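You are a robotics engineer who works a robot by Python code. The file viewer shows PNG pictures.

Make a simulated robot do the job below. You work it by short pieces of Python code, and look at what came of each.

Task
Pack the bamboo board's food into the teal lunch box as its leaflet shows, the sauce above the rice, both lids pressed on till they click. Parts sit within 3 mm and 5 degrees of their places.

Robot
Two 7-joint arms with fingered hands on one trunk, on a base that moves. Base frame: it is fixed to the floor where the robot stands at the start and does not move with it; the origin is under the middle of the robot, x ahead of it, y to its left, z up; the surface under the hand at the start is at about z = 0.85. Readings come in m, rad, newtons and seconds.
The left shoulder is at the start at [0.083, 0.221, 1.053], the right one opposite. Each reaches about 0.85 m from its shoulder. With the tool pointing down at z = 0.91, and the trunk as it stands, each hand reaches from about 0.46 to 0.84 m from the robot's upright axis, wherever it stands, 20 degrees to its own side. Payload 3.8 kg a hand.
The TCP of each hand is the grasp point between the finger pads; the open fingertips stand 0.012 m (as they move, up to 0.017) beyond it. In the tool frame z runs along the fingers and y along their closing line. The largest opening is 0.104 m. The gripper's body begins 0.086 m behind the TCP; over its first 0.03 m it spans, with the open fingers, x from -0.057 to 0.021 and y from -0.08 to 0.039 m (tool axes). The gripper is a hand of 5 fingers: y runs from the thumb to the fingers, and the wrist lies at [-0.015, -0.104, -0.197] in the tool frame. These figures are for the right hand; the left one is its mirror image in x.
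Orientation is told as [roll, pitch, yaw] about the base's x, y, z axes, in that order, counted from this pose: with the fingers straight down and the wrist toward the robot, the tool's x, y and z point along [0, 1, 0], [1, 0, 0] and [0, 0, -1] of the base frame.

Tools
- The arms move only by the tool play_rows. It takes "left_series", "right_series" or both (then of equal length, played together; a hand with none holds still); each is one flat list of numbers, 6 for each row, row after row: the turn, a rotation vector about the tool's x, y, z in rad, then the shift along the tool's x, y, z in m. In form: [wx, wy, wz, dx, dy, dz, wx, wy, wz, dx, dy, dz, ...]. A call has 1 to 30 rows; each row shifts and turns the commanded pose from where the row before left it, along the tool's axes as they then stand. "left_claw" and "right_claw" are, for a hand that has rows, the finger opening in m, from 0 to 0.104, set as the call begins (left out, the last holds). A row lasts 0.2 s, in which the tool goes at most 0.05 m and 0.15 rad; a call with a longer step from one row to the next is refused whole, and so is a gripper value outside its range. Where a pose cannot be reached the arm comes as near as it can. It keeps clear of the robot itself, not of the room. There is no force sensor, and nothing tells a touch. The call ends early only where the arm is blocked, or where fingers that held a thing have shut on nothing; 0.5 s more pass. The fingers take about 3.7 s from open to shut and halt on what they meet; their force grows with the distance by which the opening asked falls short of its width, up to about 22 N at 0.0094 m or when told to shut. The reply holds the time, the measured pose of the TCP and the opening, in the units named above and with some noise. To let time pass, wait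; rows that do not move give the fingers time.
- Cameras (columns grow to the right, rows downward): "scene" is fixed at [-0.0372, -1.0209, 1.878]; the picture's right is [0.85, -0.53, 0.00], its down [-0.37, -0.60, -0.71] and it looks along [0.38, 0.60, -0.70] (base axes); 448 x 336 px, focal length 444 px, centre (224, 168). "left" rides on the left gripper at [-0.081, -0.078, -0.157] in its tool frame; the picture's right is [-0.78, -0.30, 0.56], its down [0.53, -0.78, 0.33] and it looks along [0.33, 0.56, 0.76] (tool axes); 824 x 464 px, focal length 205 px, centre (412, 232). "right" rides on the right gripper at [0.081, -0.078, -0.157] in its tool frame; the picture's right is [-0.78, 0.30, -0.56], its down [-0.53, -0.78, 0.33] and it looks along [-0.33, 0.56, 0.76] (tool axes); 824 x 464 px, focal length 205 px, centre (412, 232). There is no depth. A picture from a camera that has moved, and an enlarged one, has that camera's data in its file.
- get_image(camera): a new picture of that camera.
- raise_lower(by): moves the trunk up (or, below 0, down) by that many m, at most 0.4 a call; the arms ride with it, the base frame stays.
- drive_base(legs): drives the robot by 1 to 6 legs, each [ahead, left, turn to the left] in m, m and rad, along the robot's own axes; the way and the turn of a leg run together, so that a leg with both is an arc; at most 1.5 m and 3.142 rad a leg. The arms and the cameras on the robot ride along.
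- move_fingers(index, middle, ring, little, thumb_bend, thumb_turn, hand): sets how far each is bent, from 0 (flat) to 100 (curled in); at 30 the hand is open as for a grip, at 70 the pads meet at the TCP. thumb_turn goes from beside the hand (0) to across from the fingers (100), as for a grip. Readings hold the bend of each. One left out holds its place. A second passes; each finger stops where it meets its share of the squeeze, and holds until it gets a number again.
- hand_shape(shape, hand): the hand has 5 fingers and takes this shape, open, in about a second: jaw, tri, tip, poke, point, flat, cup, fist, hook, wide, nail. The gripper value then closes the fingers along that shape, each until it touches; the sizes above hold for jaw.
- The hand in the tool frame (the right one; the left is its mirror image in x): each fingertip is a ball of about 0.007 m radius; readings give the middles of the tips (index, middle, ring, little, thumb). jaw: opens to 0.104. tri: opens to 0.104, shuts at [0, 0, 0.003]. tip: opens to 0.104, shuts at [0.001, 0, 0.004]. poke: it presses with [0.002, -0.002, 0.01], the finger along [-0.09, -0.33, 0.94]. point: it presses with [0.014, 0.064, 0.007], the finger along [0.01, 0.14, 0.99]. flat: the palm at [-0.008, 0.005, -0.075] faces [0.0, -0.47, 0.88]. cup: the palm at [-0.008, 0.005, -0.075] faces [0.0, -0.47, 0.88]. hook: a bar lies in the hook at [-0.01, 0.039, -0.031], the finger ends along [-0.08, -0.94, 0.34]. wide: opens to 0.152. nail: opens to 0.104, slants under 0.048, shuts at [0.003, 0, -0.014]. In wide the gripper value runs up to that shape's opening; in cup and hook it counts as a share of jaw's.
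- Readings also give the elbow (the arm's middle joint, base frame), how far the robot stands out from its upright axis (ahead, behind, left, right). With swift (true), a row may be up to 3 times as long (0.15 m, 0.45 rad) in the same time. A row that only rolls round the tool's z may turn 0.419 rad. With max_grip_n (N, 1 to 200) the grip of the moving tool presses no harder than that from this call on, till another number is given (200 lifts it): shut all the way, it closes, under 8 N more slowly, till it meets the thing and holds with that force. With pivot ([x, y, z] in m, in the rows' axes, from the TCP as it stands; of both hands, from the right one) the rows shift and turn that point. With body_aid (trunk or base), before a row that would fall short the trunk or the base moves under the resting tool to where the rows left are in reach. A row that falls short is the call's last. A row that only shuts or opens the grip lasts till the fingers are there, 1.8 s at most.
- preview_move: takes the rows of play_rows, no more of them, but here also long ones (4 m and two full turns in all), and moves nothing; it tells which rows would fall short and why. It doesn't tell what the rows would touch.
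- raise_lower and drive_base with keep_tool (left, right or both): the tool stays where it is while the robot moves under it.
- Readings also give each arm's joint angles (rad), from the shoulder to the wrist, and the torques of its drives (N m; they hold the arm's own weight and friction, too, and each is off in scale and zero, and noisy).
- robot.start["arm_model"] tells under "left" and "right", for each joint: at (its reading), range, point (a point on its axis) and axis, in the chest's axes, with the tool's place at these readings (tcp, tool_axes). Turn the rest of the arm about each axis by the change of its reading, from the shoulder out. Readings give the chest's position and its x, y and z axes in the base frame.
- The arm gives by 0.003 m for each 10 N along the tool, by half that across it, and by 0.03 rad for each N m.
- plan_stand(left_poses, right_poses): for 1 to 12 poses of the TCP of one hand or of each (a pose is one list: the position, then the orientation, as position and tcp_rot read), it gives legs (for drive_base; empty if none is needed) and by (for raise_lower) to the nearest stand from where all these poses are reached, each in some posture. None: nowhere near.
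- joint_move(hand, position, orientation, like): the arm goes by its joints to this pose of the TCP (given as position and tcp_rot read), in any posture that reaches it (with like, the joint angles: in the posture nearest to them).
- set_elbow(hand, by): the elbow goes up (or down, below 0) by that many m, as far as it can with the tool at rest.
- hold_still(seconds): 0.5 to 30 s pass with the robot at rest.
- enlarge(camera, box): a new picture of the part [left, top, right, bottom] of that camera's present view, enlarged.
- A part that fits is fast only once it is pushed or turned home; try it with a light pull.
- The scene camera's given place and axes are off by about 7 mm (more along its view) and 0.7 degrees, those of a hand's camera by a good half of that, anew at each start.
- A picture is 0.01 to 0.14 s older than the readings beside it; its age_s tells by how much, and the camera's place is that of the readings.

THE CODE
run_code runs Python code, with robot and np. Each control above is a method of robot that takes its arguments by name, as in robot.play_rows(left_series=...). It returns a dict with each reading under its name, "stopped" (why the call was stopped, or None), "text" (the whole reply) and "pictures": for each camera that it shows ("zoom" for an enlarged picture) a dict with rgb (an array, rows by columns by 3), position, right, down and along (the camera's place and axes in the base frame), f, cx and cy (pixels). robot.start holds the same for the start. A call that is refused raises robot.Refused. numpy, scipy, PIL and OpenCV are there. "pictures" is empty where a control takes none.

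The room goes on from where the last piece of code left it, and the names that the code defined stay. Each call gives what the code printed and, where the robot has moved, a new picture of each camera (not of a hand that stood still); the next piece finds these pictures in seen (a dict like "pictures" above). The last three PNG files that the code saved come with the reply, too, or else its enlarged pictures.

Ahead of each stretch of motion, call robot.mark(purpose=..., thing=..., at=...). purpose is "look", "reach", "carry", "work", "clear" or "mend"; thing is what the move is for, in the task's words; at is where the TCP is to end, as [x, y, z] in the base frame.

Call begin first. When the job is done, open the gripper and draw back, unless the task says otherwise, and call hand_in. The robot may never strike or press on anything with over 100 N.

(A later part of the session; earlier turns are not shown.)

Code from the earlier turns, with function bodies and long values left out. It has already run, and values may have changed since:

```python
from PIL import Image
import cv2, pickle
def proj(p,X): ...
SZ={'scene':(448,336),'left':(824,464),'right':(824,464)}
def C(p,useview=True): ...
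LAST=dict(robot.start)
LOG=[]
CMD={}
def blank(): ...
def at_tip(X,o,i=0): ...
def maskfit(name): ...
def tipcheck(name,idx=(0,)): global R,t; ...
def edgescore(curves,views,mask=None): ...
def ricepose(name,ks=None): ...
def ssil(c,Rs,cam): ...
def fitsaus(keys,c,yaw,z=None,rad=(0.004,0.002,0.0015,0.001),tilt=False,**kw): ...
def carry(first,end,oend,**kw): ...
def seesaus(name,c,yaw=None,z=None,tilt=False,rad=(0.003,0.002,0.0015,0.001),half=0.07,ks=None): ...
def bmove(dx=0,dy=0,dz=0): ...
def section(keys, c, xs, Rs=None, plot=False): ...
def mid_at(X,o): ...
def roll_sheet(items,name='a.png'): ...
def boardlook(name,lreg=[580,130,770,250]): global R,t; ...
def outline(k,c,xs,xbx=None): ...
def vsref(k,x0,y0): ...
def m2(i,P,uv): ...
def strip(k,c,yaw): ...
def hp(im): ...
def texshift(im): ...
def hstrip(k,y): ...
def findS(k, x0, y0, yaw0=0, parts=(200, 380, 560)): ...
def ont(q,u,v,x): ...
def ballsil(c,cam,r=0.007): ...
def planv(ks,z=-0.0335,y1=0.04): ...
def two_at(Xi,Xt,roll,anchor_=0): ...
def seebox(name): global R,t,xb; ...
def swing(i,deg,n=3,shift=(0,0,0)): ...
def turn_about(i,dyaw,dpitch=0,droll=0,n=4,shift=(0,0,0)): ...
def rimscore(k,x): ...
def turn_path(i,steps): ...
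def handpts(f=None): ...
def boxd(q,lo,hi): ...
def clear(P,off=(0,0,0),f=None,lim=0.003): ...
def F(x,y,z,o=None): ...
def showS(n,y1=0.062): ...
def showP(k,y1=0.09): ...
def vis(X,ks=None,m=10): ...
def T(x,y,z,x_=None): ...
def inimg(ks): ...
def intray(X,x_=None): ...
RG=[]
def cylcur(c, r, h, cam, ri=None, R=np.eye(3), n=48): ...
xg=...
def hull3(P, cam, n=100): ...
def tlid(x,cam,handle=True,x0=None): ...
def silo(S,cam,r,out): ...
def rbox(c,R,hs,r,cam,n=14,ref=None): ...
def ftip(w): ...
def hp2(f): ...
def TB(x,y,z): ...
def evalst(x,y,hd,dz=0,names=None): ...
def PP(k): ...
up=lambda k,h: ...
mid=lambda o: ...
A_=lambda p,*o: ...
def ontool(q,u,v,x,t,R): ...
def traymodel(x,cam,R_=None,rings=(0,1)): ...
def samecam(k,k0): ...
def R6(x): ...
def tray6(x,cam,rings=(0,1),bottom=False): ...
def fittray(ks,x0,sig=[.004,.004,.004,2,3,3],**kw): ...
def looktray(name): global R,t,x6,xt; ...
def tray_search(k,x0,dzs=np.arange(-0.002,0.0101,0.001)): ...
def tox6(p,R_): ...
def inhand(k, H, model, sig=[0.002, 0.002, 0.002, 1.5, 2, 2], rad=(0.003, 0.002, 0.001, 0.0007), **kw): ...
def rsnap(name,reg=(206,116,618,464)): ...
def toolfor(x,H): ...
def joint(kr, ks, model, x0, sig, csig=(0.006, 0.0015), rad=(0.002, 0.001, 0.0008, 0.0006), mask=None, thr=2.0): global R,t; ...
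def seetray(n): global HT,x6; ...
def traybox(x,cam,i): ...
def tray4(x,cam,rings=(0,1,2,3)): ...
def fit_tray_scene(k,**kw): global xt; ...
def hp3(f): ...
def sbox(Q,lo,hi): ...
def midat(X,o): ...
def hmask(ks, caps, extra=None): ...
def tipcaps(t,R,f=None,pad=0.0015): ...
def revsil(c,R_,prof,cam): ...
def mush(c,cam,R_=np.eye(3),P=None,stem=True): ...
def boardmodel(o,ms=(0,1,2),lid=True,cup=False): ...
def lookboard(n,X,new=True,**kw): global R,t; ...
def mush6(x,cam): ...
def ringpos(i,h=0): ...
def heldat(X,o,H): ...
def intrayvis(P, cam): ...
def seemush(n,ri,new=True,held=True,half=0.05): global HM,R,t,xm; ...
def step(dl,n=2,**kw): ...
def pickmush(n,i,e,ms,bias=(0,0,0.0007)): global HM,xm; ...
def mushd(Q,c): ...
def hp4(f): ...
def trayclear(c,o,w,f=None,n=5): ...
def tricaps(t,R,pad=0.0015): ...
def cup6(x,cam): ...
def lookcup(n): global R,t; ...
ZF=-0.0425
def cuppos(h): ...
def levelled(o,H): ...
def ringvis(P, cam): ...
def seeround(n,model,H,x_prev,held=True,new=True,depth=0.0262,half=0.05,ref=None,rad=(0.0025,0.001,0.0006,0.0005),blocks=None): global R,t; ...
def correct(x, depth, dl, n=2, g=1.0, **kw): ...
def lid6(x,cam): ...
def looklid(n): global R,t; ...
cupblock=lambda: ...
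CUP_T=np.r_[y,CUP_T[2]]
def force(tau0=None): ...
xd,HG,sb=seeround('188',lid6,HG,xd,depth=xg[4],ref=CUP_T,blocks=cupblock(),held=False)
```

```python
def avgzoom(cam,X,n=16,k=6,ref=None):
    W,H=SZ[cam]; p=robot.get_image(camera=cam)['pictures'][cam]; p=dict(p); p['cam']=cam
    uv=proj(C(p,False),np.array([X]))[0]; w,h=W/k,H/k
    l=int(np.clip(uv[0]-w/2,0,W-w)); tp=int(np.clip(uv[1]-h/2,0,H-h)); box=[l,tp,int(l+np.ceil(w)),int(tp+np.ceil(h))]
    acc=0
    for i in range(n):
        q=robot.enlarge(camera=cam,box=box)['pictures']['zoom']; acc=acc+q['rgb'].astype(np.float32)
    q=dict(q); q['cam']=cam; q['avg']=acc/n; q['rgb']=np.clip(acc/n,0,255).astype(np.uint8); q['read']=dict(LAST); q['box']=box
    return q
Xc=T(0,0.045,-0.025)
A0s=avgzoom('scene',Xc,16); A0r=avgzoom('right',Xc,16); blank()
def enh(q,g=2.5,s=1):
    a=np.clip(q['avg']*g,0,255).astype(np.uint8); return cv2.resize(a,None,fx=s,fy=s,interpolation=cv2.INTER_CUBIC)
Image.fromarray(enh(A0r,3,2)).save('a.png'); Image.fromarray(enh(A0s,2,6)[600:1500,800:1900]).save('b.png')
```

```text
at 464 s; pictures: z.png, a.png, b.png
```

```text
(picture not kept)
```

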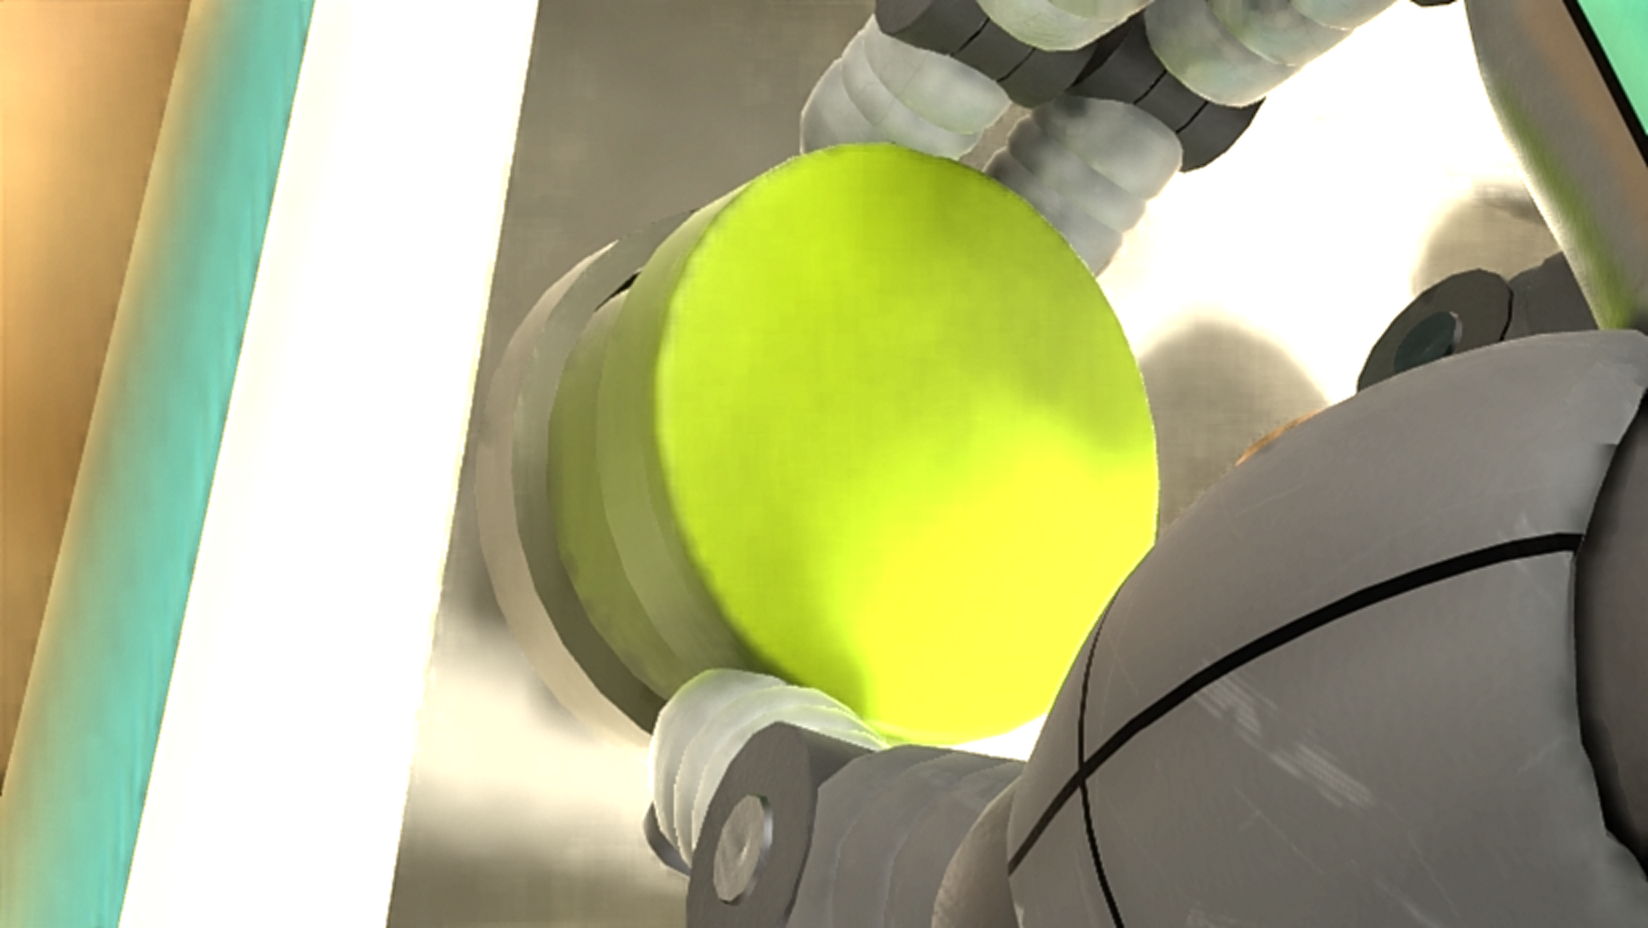

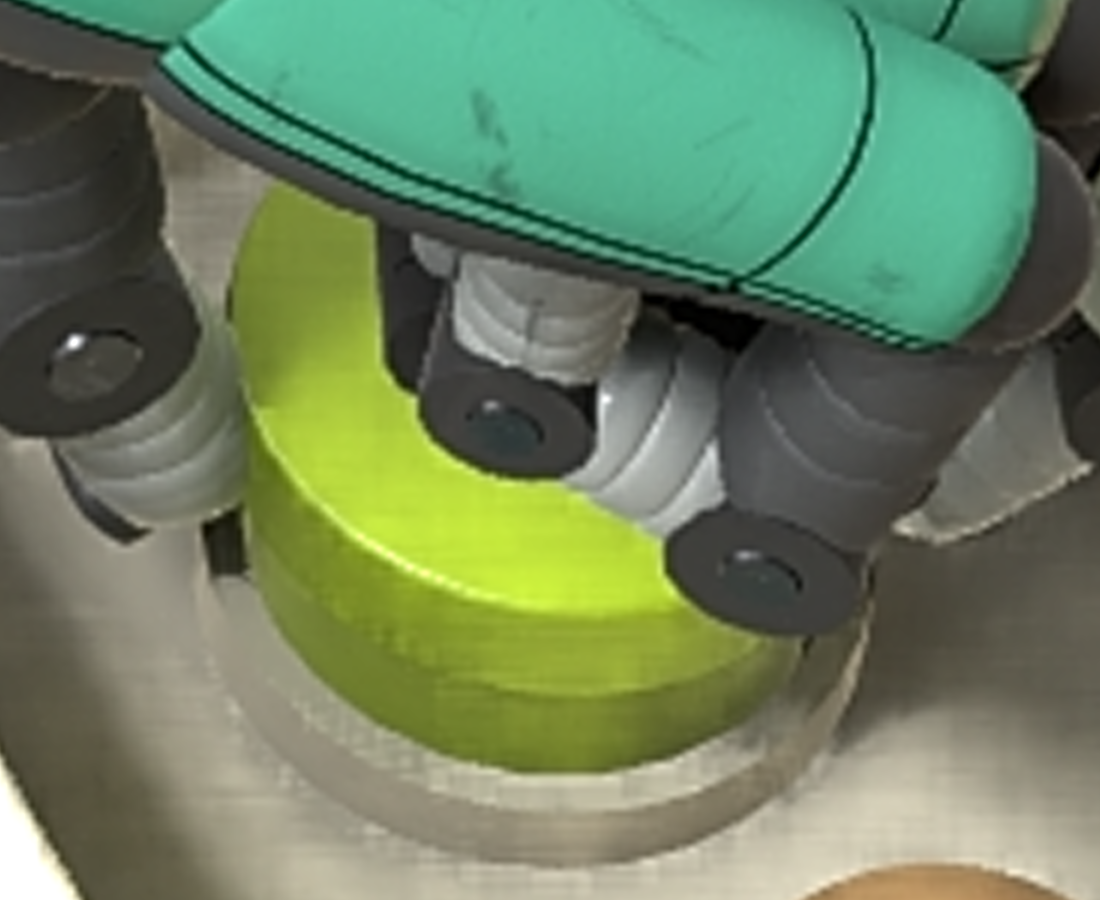

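```python
robot.mark(purpose="work",thing="green cup lid",at=[0.4407,-0.5149,0.9295])
step(np.array([0.4407,-0.5149,0.9295])-CMD['right'][0],4); force()
print(LAST['right_bend'],LAST['right_fingertips'])
xd,HG,sb=seeround('189',lid6,HG,xd,depth=xg[4],ref=CUP_T,blocks=cupblock(),held=True)
A1s=avgzoom('scene',Xc,16); A1r=avgzoom('right',Xc,16); blank()
Image.fromarray(np.vstack([np.hstack([enh(A0r,3,2)[100:850,400:1200],enh(A1r,3,2)[100:850,400:1200]]),np.hstack([enh(A0s,2,6)[750:1500,950:1750],enh(A1s,2,6)[750:1500,950:1750]])])).save('b.png')
```

```text
t 465.1 stopped: None | pos [0.4412, -0.5148, 0.9279] rpy [  0.9   0.1 -24.8] w 0.0413
   q [0.223, 2.222, -1.588, 1.676, 1.279, 0.332, 1.121] tau [0.46, 12.23, 1.05, -3.73, 0.22, 0.42, 0.02] elbow [0.2382, -0.3157, 1.3902] base [0.0767, 0.1276, 0.347] chest [0.065, 0.1218, 1.2404]
   rows 4 meas-cmd mm [ 0.5  0.1 -1.6] deg [ 0.05 -0.04 -0.02]
force on hand N [ 0.8 -1.  -1.7]
[50.0, 49.0, 100.0, 100.0, 60.0, 100.0] [[0.0096, 0.0332, 0.0031], [-0.009, 0.0349, 0.0037], [-0.0248, -0.0044, -0.0659], [-0.0365, -0.0054, -0.0712], [-0.0019, -0.0196, 0.0024]]
tray [ 0.441  -0.5628  0.9417 -9.799 ]
fit n [66] of [399] median mm 0.03
seen tcp [ 0.4427 -0.5144  0.9292] [-25.09   0.65   0.65] | minus cmd [ 2.   0.5 -0.3] [-0.24  0.5  -0.23]
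fit n [59, 27] of [88, 88] median mm 0.11
top off mm [ 0.8  -1.63 -6.67] foot [ 0.68 -1.28 -6.66] tilt [2.1 0.8] in hand [-2.3  7.6 -0.8]
tips in tray [array([ 28. ,  48.5, -15.8]), array([ 24.7,  30.2, -16.7]), array([-26. ,  51.4, -14.7])]
at 465 s; pictures: scene, a.png, z.png, b.png
```

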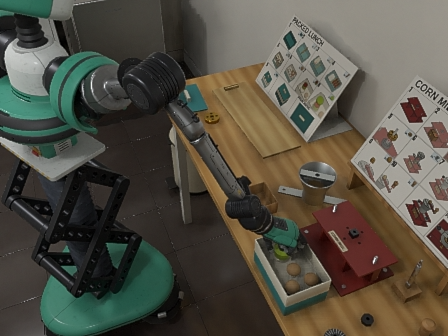

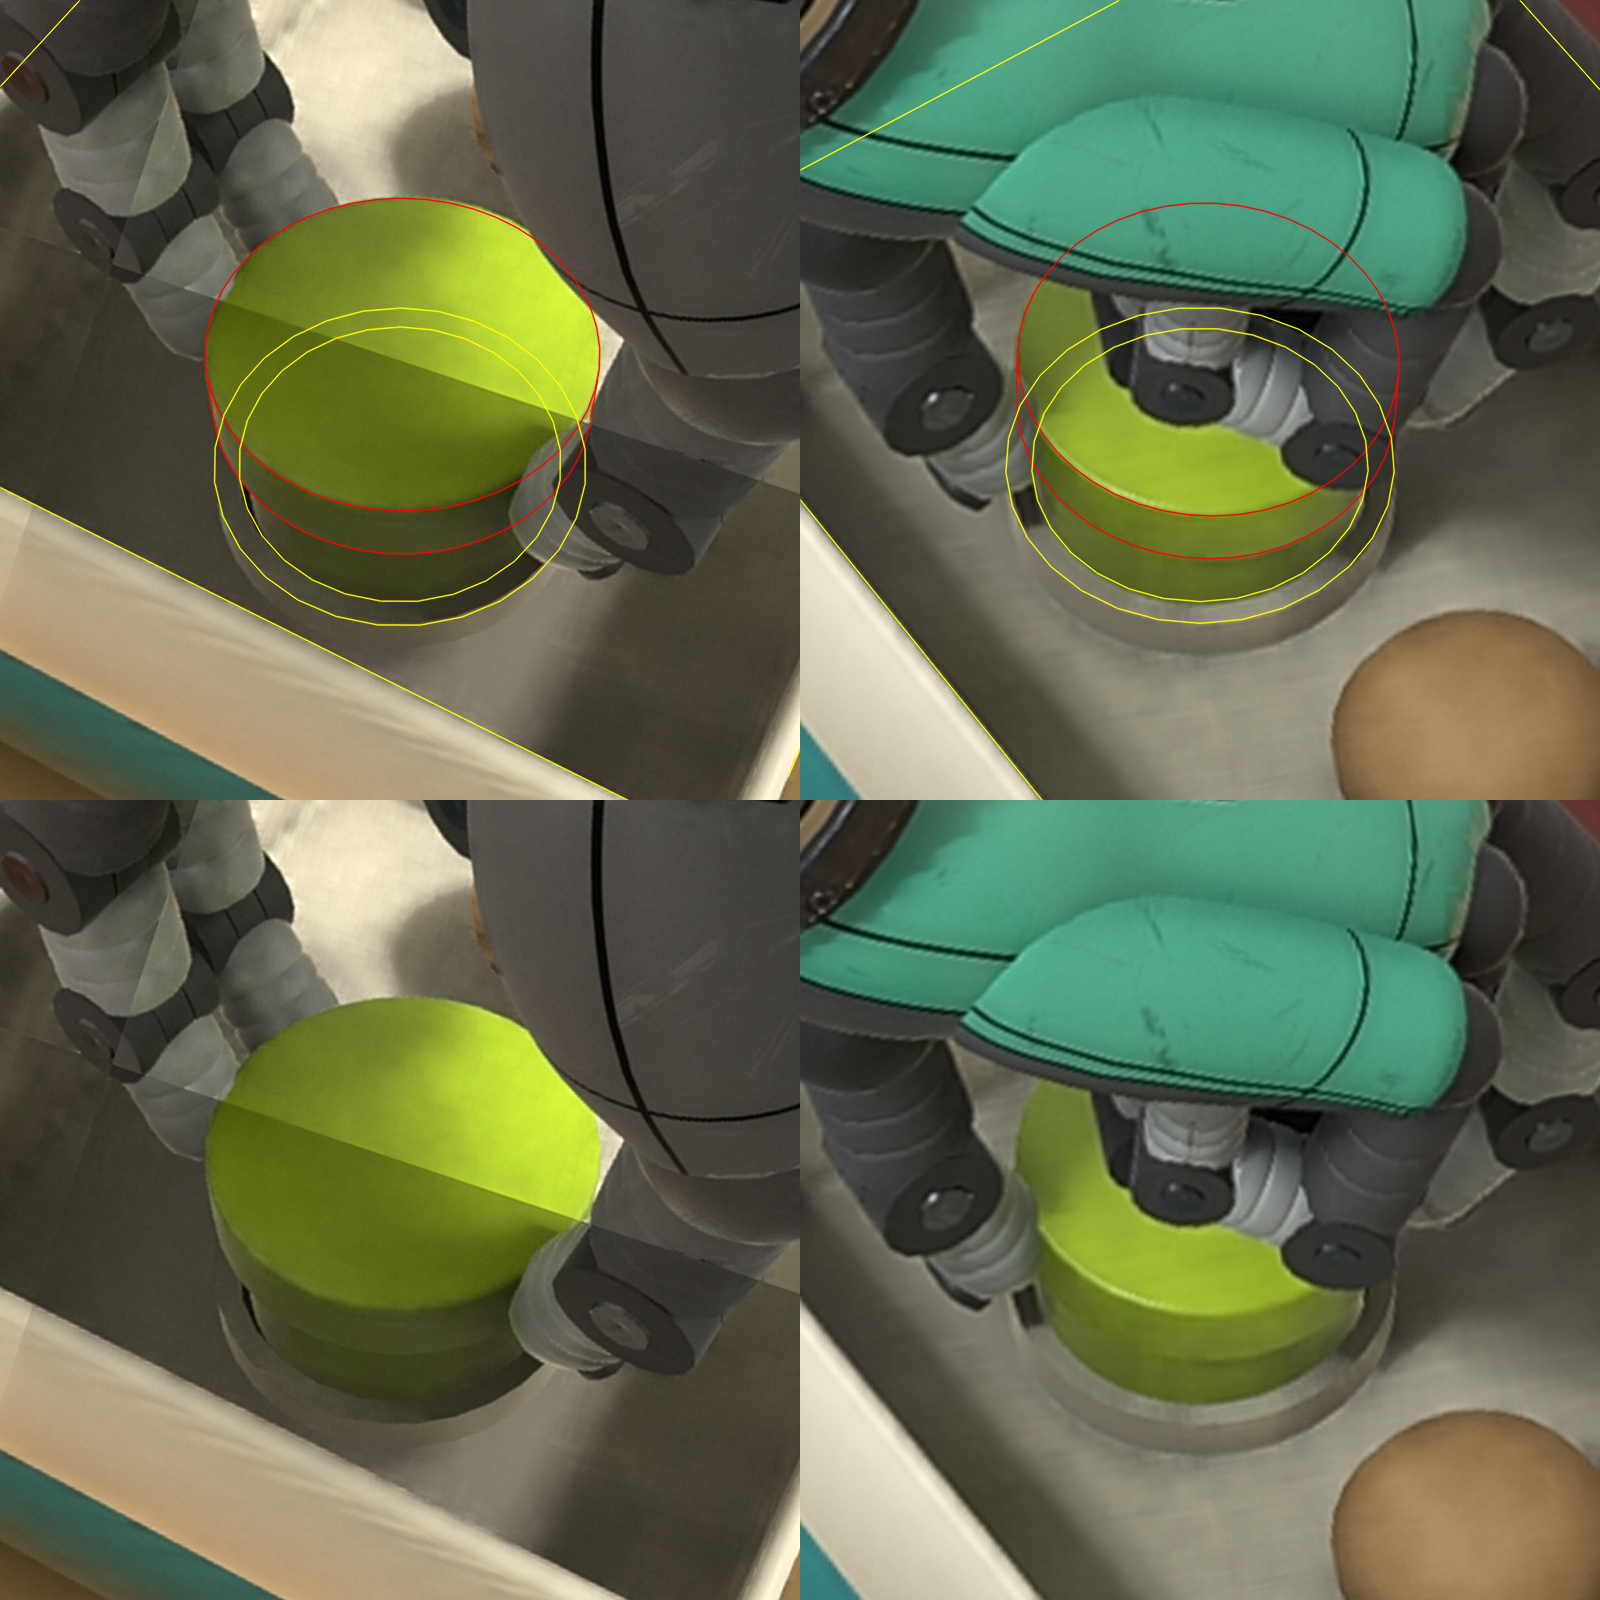

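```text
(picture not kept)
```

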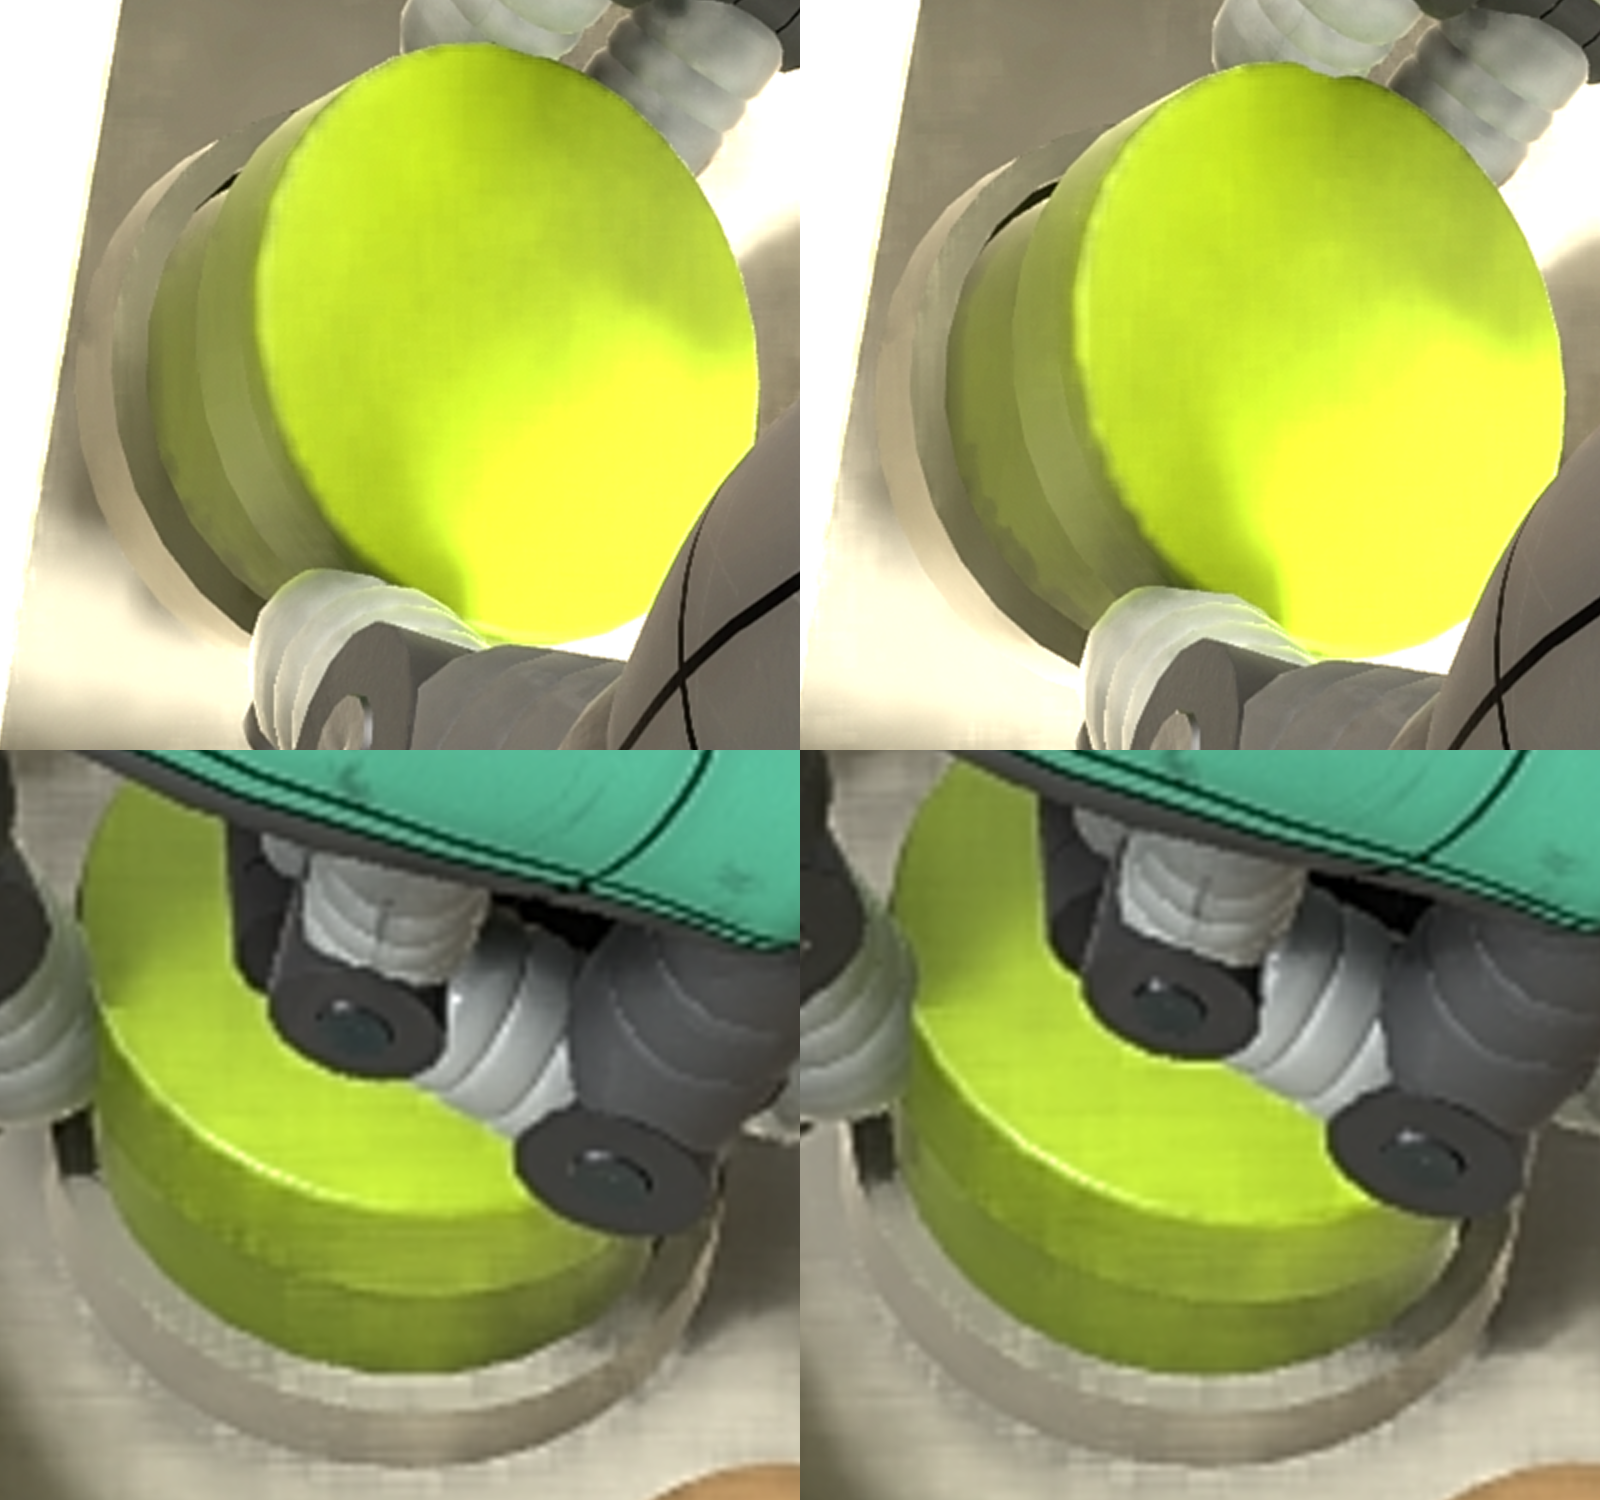

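```python
step([-0.0005,0.0012,0.0015],2); force()
print(LAST['right_bend'],LAST['right_fingertips'])
xd,HG,sb=seeround('190',lid6,HG,xd,depth=xg[4],ref=CUP_T,blocks=cupblock(),held=True)
A2s=avgzoom('scene',Xc,16); A2r=avgzoom('right',Xc,16); blank()
Image.fromarray(np.vstack([np.hstack([enh(A0r,3,2)[100:850,400:1200],enh(A2r,3,2)[100:850,400:1200]]),np.hstack([enh(A0s,2,6)[750:1500,950:1750],enh(A2s,2,6)[750:1500,950:1750]])])).save('b.png')
```

```text
t 465.7 stopped: None | pos [0.441, -0.5138, 0.9299] rpy [  0.9   0.1 -24.8] w 0.0413
   q [0.223, 2.225, -1.587, 1.681, 1.279, 0.33, 1.121] tau [1.4, 12.0, 0.78, -3.48, 0.32, 0.36, -0.03] elbow [0.2378, -0.3163, 1.3906] base [0.0766, 0.1276, 0.347] chest [0.065, 0.1217, 1.2405]
   rows 2 meas-cmd mm [ 0.8 -0.1 -1.1] deg [ 0.05 -0.04 -0.02]
force on hand N [ 0.6 -0.7 -0.8]
[50.0, 49.0, 100.0, 100.0, 60.0, 100.0] [[0.0096, 0.0332, 0.0031], [-0.009, 0.0349, 0.0037], [-0.0248, -0.0044, -0.0659], [-0.0365, -0.0054, -0.0712], [-0.002, -0.0206, 0.0025]]
tray [ 0.4409 -0.5627  0.9417 -9.79  ]
fit n [63] of [399] median mm 0.04
seen tcp [ 0.4425 -0.5135  0.9301] [-25.06   0.63   0.69] | minus cmd [ 2.3  0.2 -0.9] [-0.2   0.48 -0.19]
fit n [56, 30] of [88, 88] median mm 0.10
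top off mm [ 0.56 -0.97 -5.7 ] foot [ 0.45 -0.57 -5.69] tilt [2.5 0.7] in hand [-2.4  7.6 -0.9]
tips in tray [array([ 27.8,  49.3, -15. ]), array([ 24.5,  30.9, -15.8]), array([-27.2,  52.3, -13.9])]
at 466 s; pictures: scene, a.png, z.png, b.png
```

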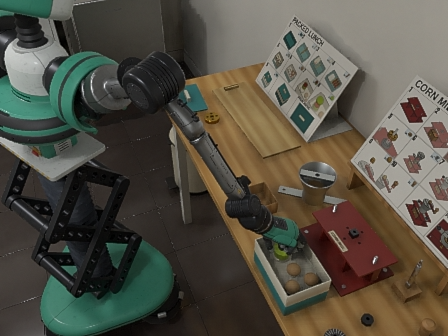

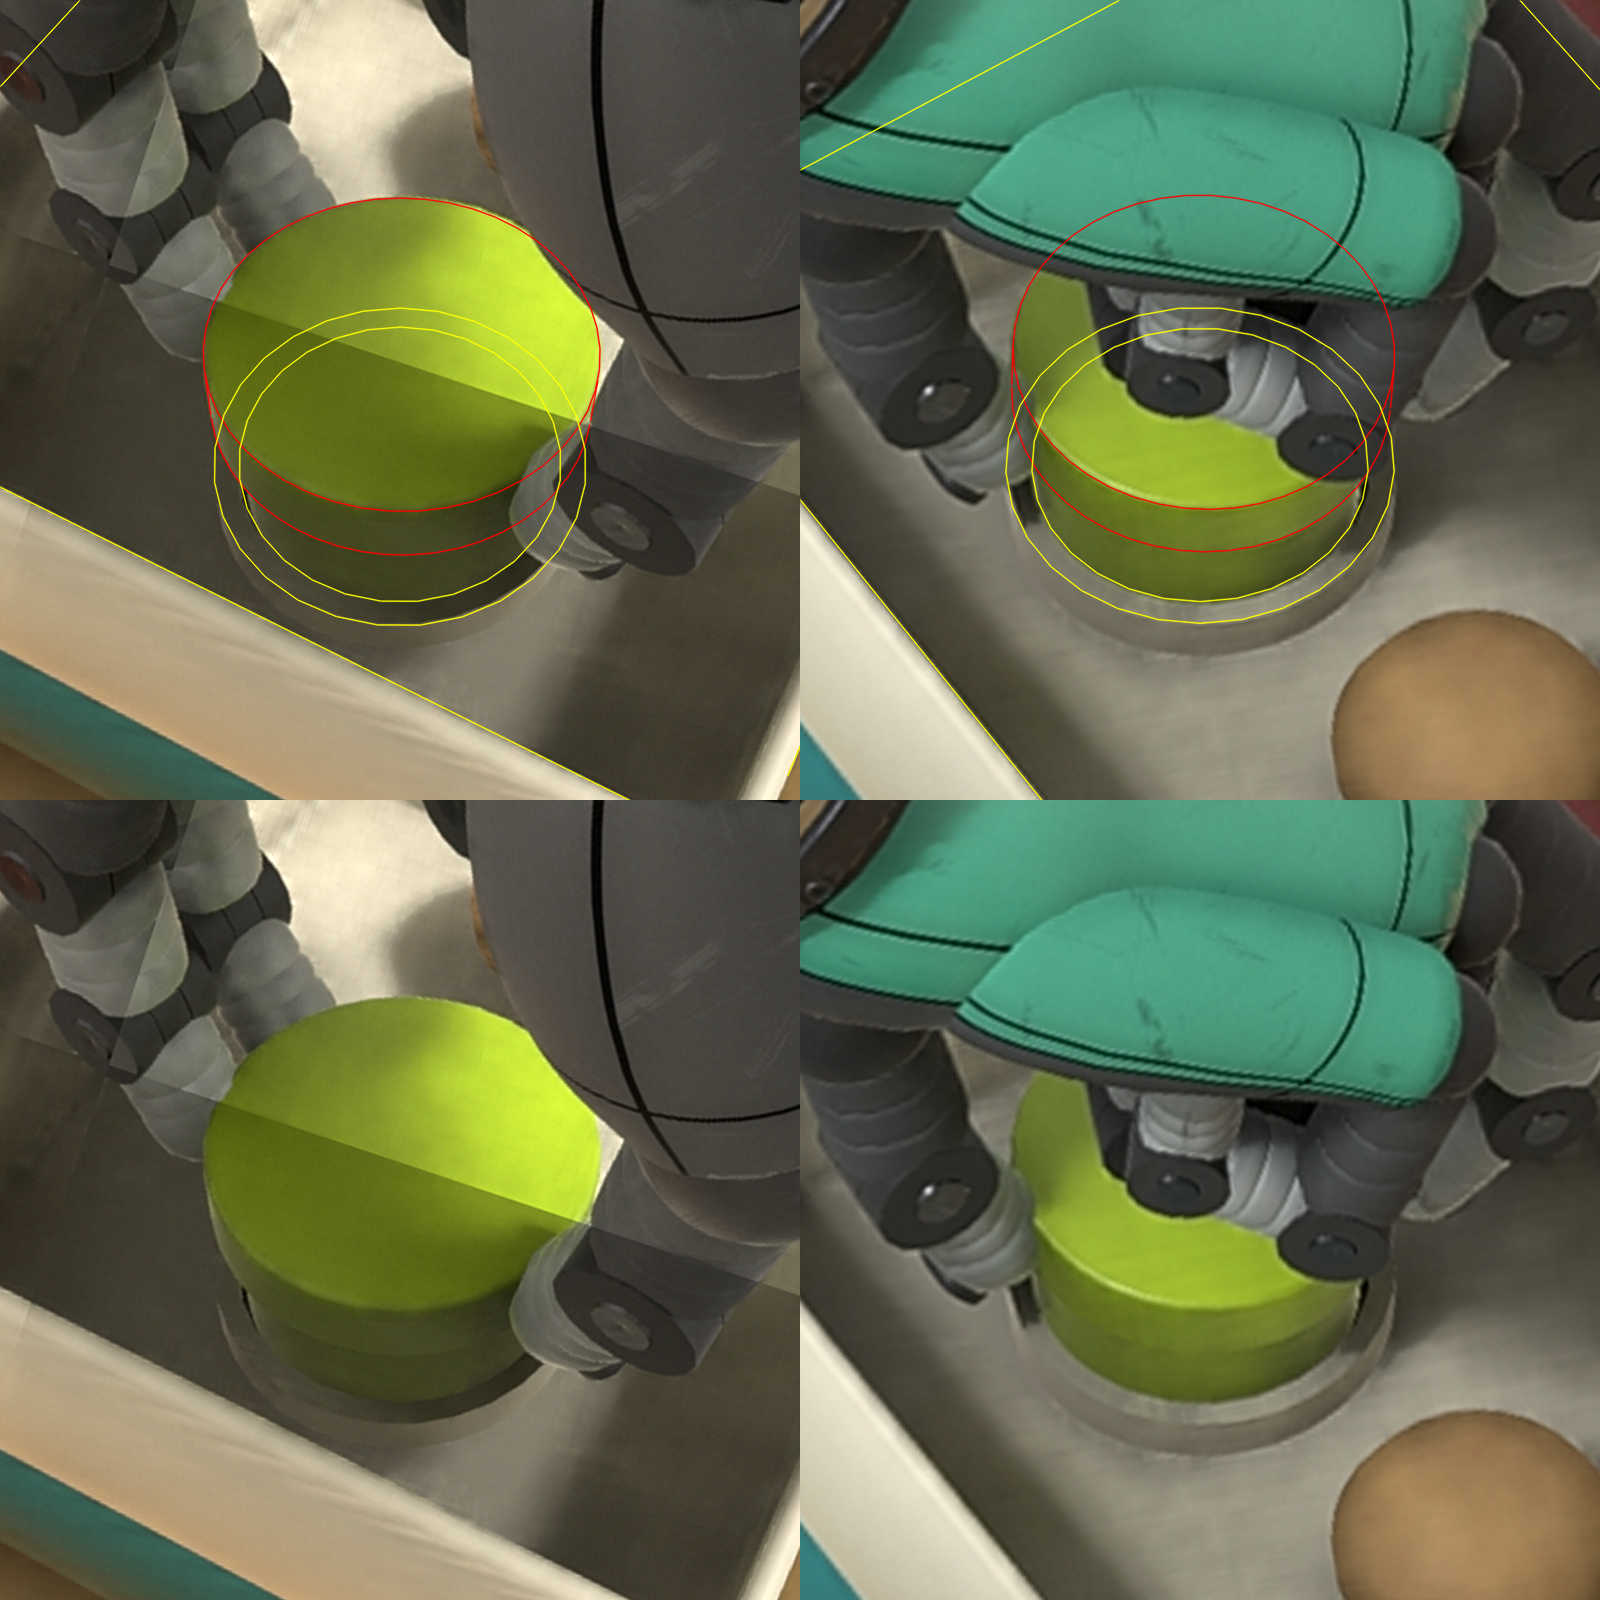

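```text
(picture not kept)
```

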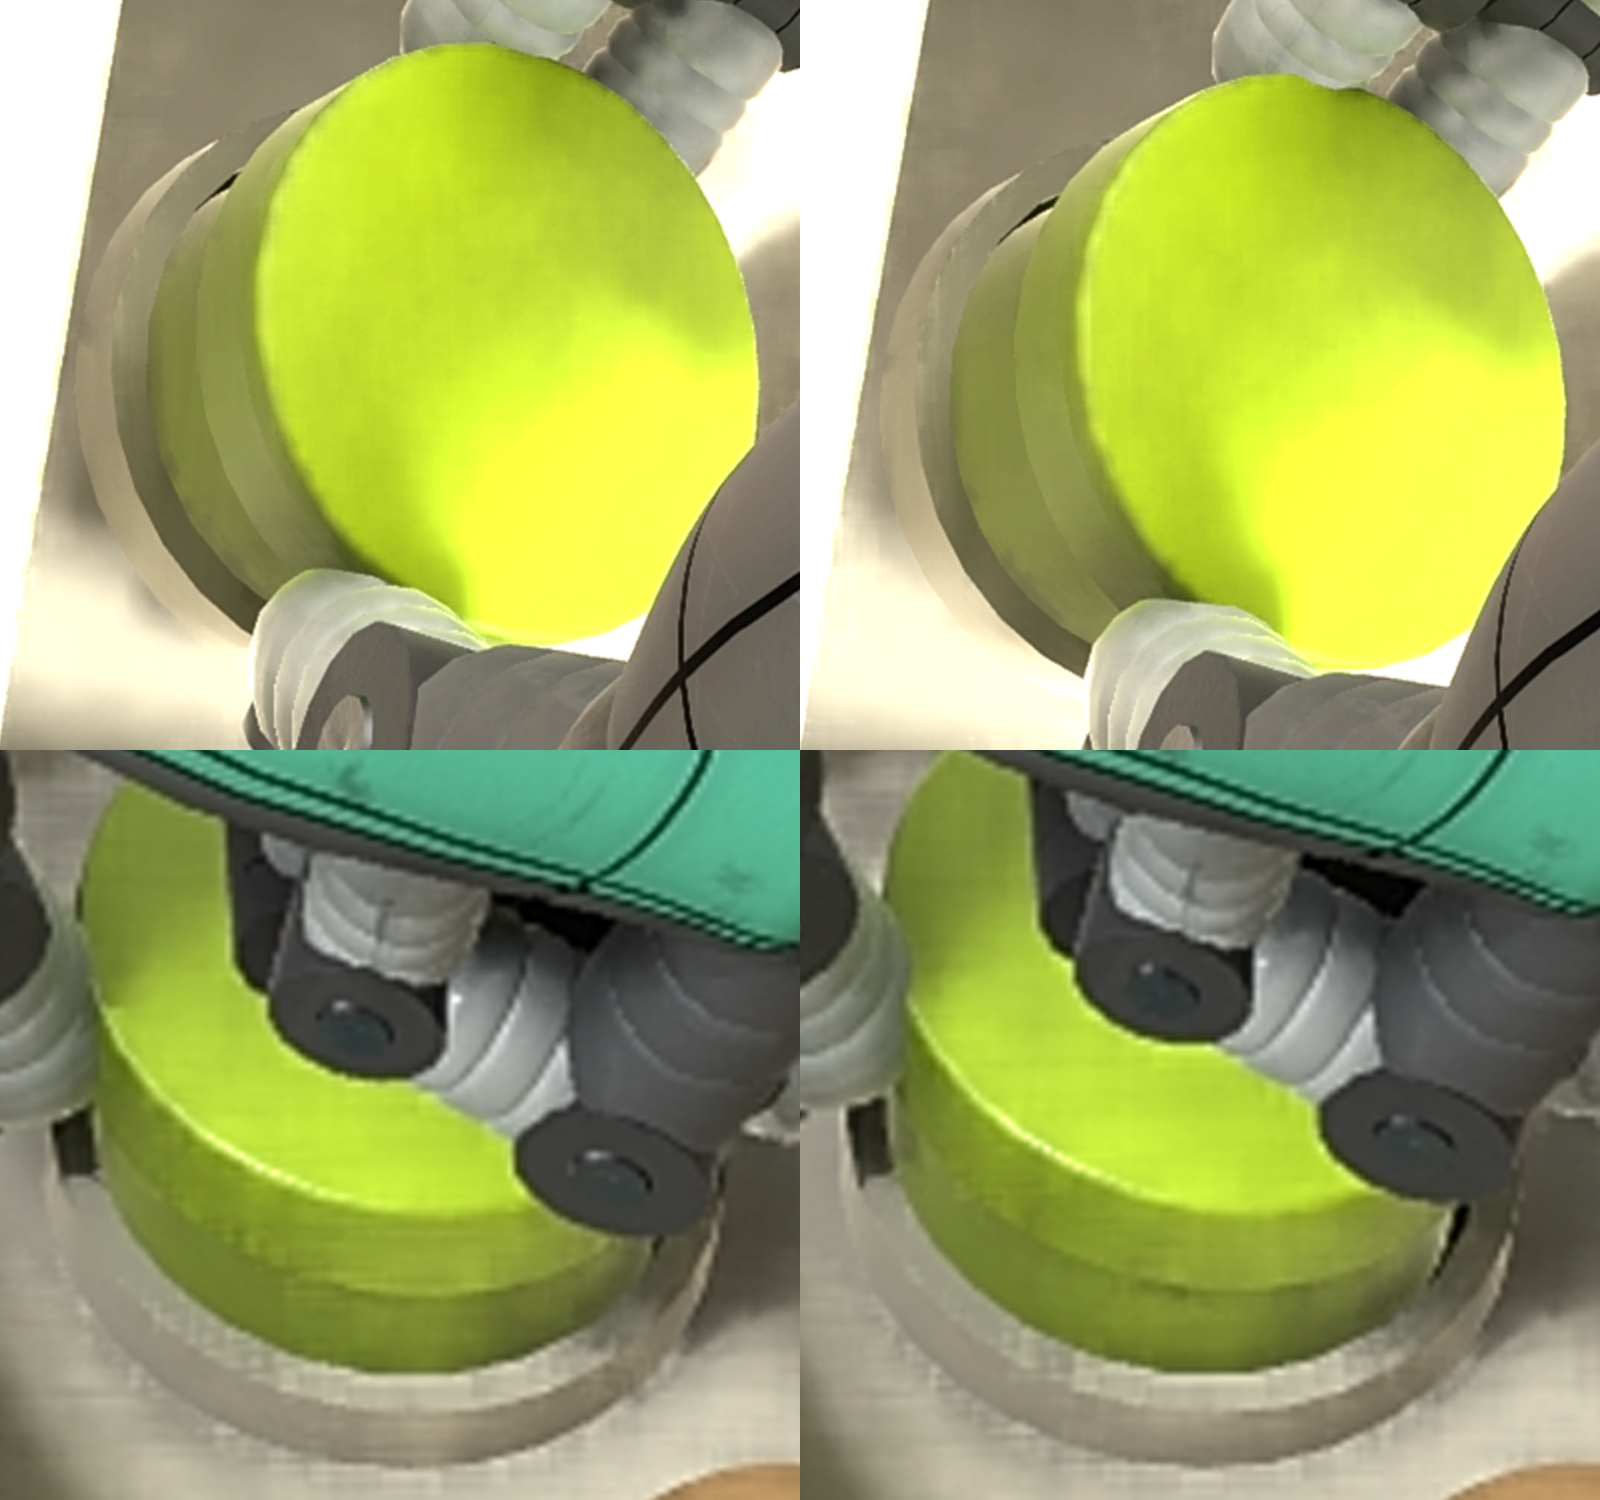

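```python
robot.mark(purpose="work",thing="green cup lid",at=[0.440,-0.513,0.928])
correct(xd,0.030,[-0.0002,-0.0006,-0.0027],2,g=0.8); force()
print(LAST['right_bend'],LAST['right_fingertips'])
xd,HG,sb=seeround('191',lid6,HG,xd,depth=xg[4],ref=CUP_T,blocks=cupblock(),held=True)
# tips against bends, from the log
B=np.array([l['right_bend'] for l in LOG if 'right_bend' in l]); TP=np.array([l['right_fingertips'] for l in LOG if 'right_bend' in l]); SH=[l['right_shape'] for l in LOG if 'right_bend' in l]
print(set(SH))
for i,s in enumerate(SH):
    if s not in ('jaw','tri','tip','nail'): print(i,s,B[i],(TP[i][[0,1,4]]*1000).round(0).tolist())
```

```text
gers [ 55.  93.  95.  96.  35. 100.] [[6.0, 26.0, 4.0], [-9.0, -4.0, -46.0], [-4.0, -55.0, 2.0]]
113 fingers [ 55.  93.  95.  96.  35. 100.] [[6.0, 27.0, 4.0], [-9.0, -4.0, -46.0], [-4.0, -55.0, 2.0]]
114 fingers [ 55.  93.  95.  96.  35. 100.] [[6.0, 26.0, 3.0], [-9.0, -4.0, -46.0], [-4.0, -55.0, 2.0]]
115 fingers [ 54.  93.  95.  96.  35. 100.] [[6.0, 27.0, 4.0], [-9.0, -4.0, -46.0], [-4.0, -55.0, 2.0]]
116 fingers [ 55.  93.  95.  96.  35. 100.] [[6.0, 26.0, 5.0], [-9.0, -4.0, -46.0], [-4.0, -55.0, 2.0]]
117 fingers [ 55.  93.  95.  96.  37. 100.] [[6.0, 26.0, 5.0], [-9.0, -4.0, -46.0], [-4.0, -44.0, 4.0]]
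118 fingers [ 55.  93.  95.  96.  37. 100.] [[6.0, 26.0, 5.0], [-9.0, -4.0, -46.0], [-5.0, -51.0, 2.0]]
119 fingers [ 55.  93.  95.  96.  33. 100.] [[6.0, 26.0, 5.0], [-9.0, -4.0, -46.0], [-6.0, -53.0, 4.0]]
120 fingers [ 55.  93.  95.  96.  32. 100.] [[6.0, 26.0, 5.0], [-9.0, -4.0, -46.0], [-6.0, -55.0, 4.0]]
121 fingers [ 55.  93.  95.  96.  33. 100.] [[6.0, 27.0, 3.0], [-9.0, -4.0, -46.0], [-6.0, -55.0, 2.0]]
122 fingers [ 55.  93.  95.  96.  33. 100.] [[6.0, 27.0, 3.0], [-9.0, -4.0, -46.0], [-6.0, -55.0, 2.0]]
123 fingers [ 55.  93.  95.  96.  33. 100.] [[7.0, 27.0, 4.0], [-9.0, -4.0, -46.0], [-6.0, -55.0, 2.0]]
124 fingers [ 54.  93.  95.  96.  38. 100.] [[7.0, 28.0, 5.0], [-9.0, -4.0, -46.0], [-5.0, -52.0, 2.0]]
125 fingers [ 54.  93.  95.  96.  40. 100.] [[7.0, 27.0, 5.0], [-9.0, -4.0, -46.0], [-7.0, -47.0, 3.0]]
126 fingers [ 54.  93.  95.  96.  35. 100.] [[7.0, 27.0, 5.0], [-9.0, -4.0, -46.0], [-8.0, -54.0, 2.0]]
127 fingers [ 54.  93.  95.  96.  33. 100.] [[7.0, 27.0, 5.0], [-9.0, -4.0, -46.0], [-8.0, -55.0, 2.0]]
128 fingers [ 54.  93.  95.  96.  59. 100.] [[7.0, 27.0, 5.0], [-9.0, -4.0, -46.0], [-2.0, -21.0, 3.0]]
129 fingers [ 55.  93.  95.  96.  61. 100.] [[7.0, 26.0, 4.0], [-9.0, -4.0, -46.0], [-2.0, -21.0, 3.0]]
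130 fingers [ 55.  93.  95.  96.  59. 100.] [[7.0, 27.0, 4.0], [-9.0, -4.0, -46.0], [-2.0, -20.0, 3.0]]
131 fingers [ 55.  93.  95.  96.  59. 100.] [[7.0, 27.0, 4.0], [-9.0, -4.0, -46.0], [-2.0, -20.0, 3.0]]
132 fingers [ 54.  93.  95.  96.  59. 100.] [[7.0, 27.0, 5.0], [-9.0, -4.0, -46.0], [-1.0, -21.0, 2.0]]
133 fingers [ 45.  93.  95.  96.  59. 100.] [[6.0, 40.0, 4.0], [-9.0, -4.0, -46.0], [-1.0, -21.0, 2.0]]
134 fingers [ 45.  93.  95.  96.  59. 100.] [[6.0, 40.0, 4.0], [-9.0, -4.0, -46.0], [-1.0, -21.0, 2.0]]
135 fingers [ 44.  93.  95.  96.  59. 100.] [[6.0, 41.0, 3.0], [-9.0, -4.0, -46.0], [-1.0, -21.0, 2.0]]
136 fingers [ 45.  93.  95.  96.  59. 100.] [[5.0, 40.0, 4.0], [-9.0, -4.0, -46.0], [-1.0, -21.0, 2.0]]
137 fingers [ 45.  93.  95.  96.  60. 100.] [[5.0, 40.0, 4.0], [-9.0, -4.0, -46.0], [-1.0, -21.0, 3.0]]
138 fingers [ 45.  93.  95.  96.  59. 100.] [[5.0, 40.0, 4.0], [-9.0, -4.0, -46.0], [-2.0, -20.0, 3.0]]
139 fingers [ 63.  93.  95.  96.  49. 100.] [[7.0, 14.0, 5.0], [-9.0, -4.0, -46.0], [-5.0, -37.0, 4.0]]
140 fingers [ 69.  93.  95.  96.  51. 100.] [[6.0, 8.0, 3.0], [-9.0, -4.0, -46.0], [-5.0, -37.0, 4.0]]
141 fingers [ 69.  93.  95.  96.  52. 100.] [[7.0, 9.0, 3.0], [-9.0, -4.0, -46.0], [-4.0, -38.0, 3.0]]
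142 fingers [ 66.  93.  95.  96.  53. 100.] [[5.0, 11.0, 5.0], [-9.0, -4.0, -46.0], [-4.0, -38.0, 2.0]]
143 fingers [ 68.  93.  95.  96.  52. 100.] [[7.0, 8.0, 5.0], [-9.0, -4.0, -46.0], [-4.0, -36.0, 3.0]]
144 fingers [ 68.  93.  95.  96.  52. 100.] [[6.0, 8.0, 4.0], [-9.0, -4.0, -46.0], [-6.0, -37.0, 2.0]]
145 fingers [ 68.  93.  95.  96.  33. 100.] [[6.0, 8.0, 4.0], [-9.0, -4.0, -46.0], [-9.0, -55.0, 3.0]]
146 fingers [ 68.  93.  95.  96.  33. 100.] [[6.0, 8.0, 4.0], [-9.0, -4.0, -46.0], [-8.0, -52.0, 3.0]]
147 fingers [ 68.  93.  95.  96.  34. 100.] [[6.0, 8.0, 4.0], [-9.0, -4.0, -46.0], [-8.0, -54.0, 2.0]]
148 fingers [ 68.  93.  95.  96.  34. 100.] [[6.0, 8.0, 4.0], [-9.0, -4.0, -46.0], [-8.0, -54.0, 2.0]]
149 fingers [ 68.  93.  95.  96.  32. 100.] [[6.0, 8.0, 4.0], [-9.0, -4.0, -46.0], [-9.0, -55.0, 1.0]]
150 fingers [ 69.  93.  95.  96.  33. 100.] [[6.0, 8.0, 4.0], [-9.0, -4.0, -46.0], [-9.0, -55.0, 1.0]]
151 fingers [ 70.  93.  95.  96.  33. 100.] [[6.0, 6.0, 2.0], [-9.0, -4.0, -46.0], [-9.0, -55.0, 1.0]]
152 fingers [ 70.  93.  95.  96.  33. 100.] [[7.0, 9.0, 2.0], [-9.0, -4.0, -46.0], [-9.0, -55.0, 1.0]]
153 fingers [ 69.  93.  95.  96.  33. 100.] [[6.0, 8.0, 4.0], [-9.0, -4.0, -46.0], [-9.0, -55.0, 1.0]]
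154 point [ 27.  96.  96.  96. 100.  58.] [[14.0, 64.0, 1.0], [-9.0, -8.0, -52.0], [19.0, 32.0, -27.0]]
155 point [ 29. 100. 100. 100.  99.  87.] [[14.0, 62.0, -0.0], [-8.0, -7.0, -57.0], [19.0, 30.0, -27.0]]
156 point [ 29. 100. 100. 100.  99.  87.] [[14.0, 62.0, -0.0], [-8.0, -7.0, -57.0], [19.0, 30.0, -27.0]]
157 point [ 29. 100. 100. 100.  99.  87.] [[14.0, 62.0, -0.0], [-8.0, -7.0, -57.0], [19.0, 30.0, -27.0]]
158 point [ 29. 100. 100. 100.  99.  87.] [[14.0, 62.0, -0.0], [-8.0, -7.0, -57.0], [19.0, 30.0, -27.0]]
159 point [ 29. 100. 100. 100.  99.  87.] [[14.0, 62.0, -0.0], [-8.0, -7.0, -57.0], [19.0, 30.0, -27.0]]
160 point [ 29. 100. 100. 100.  99.  87.] [[14.0, 62.0, -0.0], [-8.0, -7.0, -57.0], [19.0, 30.0, -27.0]]
161 point [ 28. 100. 100. 100.  99.  87.] [[14.0, 63.0, 0.0], [-8.0, -7.0, -57.0], [19.0, 30.0, -27.0]]
162 point [ 30. 100. 100. 100.  99.  87.] [[14.0, 62.0, 1.0], [-8.0, -7.0, -57.0], [19.0, 30.0, -27.0]]
163 point [ 29. 100. 100. 100.  99.  87.] [[14.0, 63.0, -0.0], [-8.0, -7.0, -57.0], [19.0, 30.0, -27.0]]
164 point [ 29. 100. 100. 100.  99.  87.] [[13.0, 63.0, -0.0], [-8.0, -7.0, -57.0], [19.0, 30.0, -27.0]]
165 point [ 29. 100. 100. 100.  99.  87.] [[13.0, 63.0, -0.0], [-8.0, -7.0, -57.0], [19.0, 30.0, -27.0]]
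166 point [ 28. 100. 100. 100.  99.  87.] [[13.0, 63.0, -0.0], [-8.0, -7.0, -57.0], [19.0, 30.0, -27.0]]
167 point [ 29. 100. 100. 100.  99.  87.] [[13.0, 63.0, -0.0], [-8.0, -7.0, -57.0], [19.0, 30.0, -27.0]]
168 point [ 29. 100. 100. 100.  99.  87.] [[13.0, 63.0, -0.0], [-8.0, -7.0, -57.0], [19.0, 30.0, -27.0]]
169 point [ 29. 100. 100. 100.  99.  87.] [[14.0, 62.0, 0.0], [-8.0, -7.0, -57.0], [19.0, 30.0, -27.0]]
170 point [ 29. 100. 100. 100.  99.  87.] [[14.0, 62.0, 0.0], [-8.0, -7.0, -57.0], [19.0, 30.0, -27.0]]
171 point [ 29. 100. 100. 100.  99.  87.] [[14.0, 62.0, 0.0], [-8.0, -7.0, -57.0], [19.0, 30.0, -27.0]]
172 wide [14. 21. 17. 10.  0. 81.] [[6.0, 82.0, -14.0], [-12.0, 75.0, -10.0], [3.0, -80.0, -11.0]]
173 wide [ 14.  16.  13.   0.   0. 100.] [[7.0, 84.0, -15.0], [-11.0, 84.0, -13.0], [1.0, -84.0, -17.0]]
174 wide [ 14.  16.  13.   0.   0. 100.] [[7.0, 84.0, -15.0], [-11.0, 84.0, -13.0], [1.0, -84.0, -17.0]]
175 fingers [ 14.  16.  13.   0.  32. 100.] [[6.0, 83.0, -15.0], [-11.0, 84.0, -13.0], [-17.0, -56.0, -0.0]]
176 fingers [ 14.  16.  13.   0.  28. 100.] [[6.0, 83.0, -15.0], [-11.0, 84.0, -13.0], [-19.0, -59.0, -2.0]]
177 fingers [ 14.  16.  13.   0.  32. 100.] [[6.0, 83.0, -15.0], [-11.0, 84.0, -13.0], [2.0, -60.0, 1.0]]
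178 fingers [14. 16. 13.  0. 32. 99.] [[6.0, 83.0, -15.0], [-11.0, 84.0, -13.0], [6.0, -60.0, 0.0]]
179 fingers [13. 16. 13.  0. 29. 96.] [[6.0, 83.0, -15.0], [-11.0, 84.0, -13.0], [1.0, -61.0, 1.0]]
180 wide [ 17.  18.  16.  11.  10. 100.] [[5.0, 80.0, -12.0], [-11.0, 80.0, -10.0], [-1.0, -56.0, 2.0]]
181 wide [ 16.  18.  15.  10.   7. 100.] [[5.0, 80.0, -12.0], [-10.0, 79.0, -10.0], [1.0, -55.0, 3.0]]
182 wide [ 16.  18.  15.  10.   7. 100.] [[5.0, 80.0, -12.0], [-10.0, 79.0, -10.0], [1.0, -55.0, 3.0]]
183 wide [ 17.  18.  16.  10.   6. 100.] [[7.0, 78.0, -12.0], [-10.0, 79.0, -10.0], [-0.0, -54.0, 2.0]]
184 wide [ 17.  18.  16.  10.   6. 100.] [[7.0, 78.0, -12.0], [-10.0, 79.0, -10.0], [-0.0, -54.0, 2.0]]
185 wide [ 17.  18.  15.  10.   4. 100.] [[6.0, 80.0, -12.0], [-11.0, 79.0, -11.0], [-0.0, -56.0, 2.0]]
186 wide [ 17.  18.  15.  10.   3. 100.] [[6.0, 80.0, -12.0], [-11.0, 79.0, -11.0], [-0.0, -56.0, 2.0]]
187 wide [ 15.  16.  12.   6.   0. 100.] [[6.0, 83.0, -14.0], [-11.0, 83.0, -12.0], [1.0, -60.0, -1.0]]
188 wide [ 14.  16.  13.   1.   0. 100.] [[6.0, 83.0, -14.0], [-11.0, 83.0, -12.0], [1.0, -82.0, -16.0]]
at 467 s; pictures: scene, z.png, a.png
```

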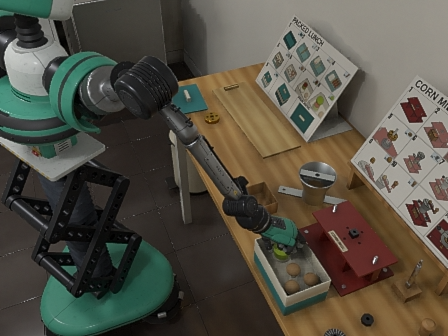

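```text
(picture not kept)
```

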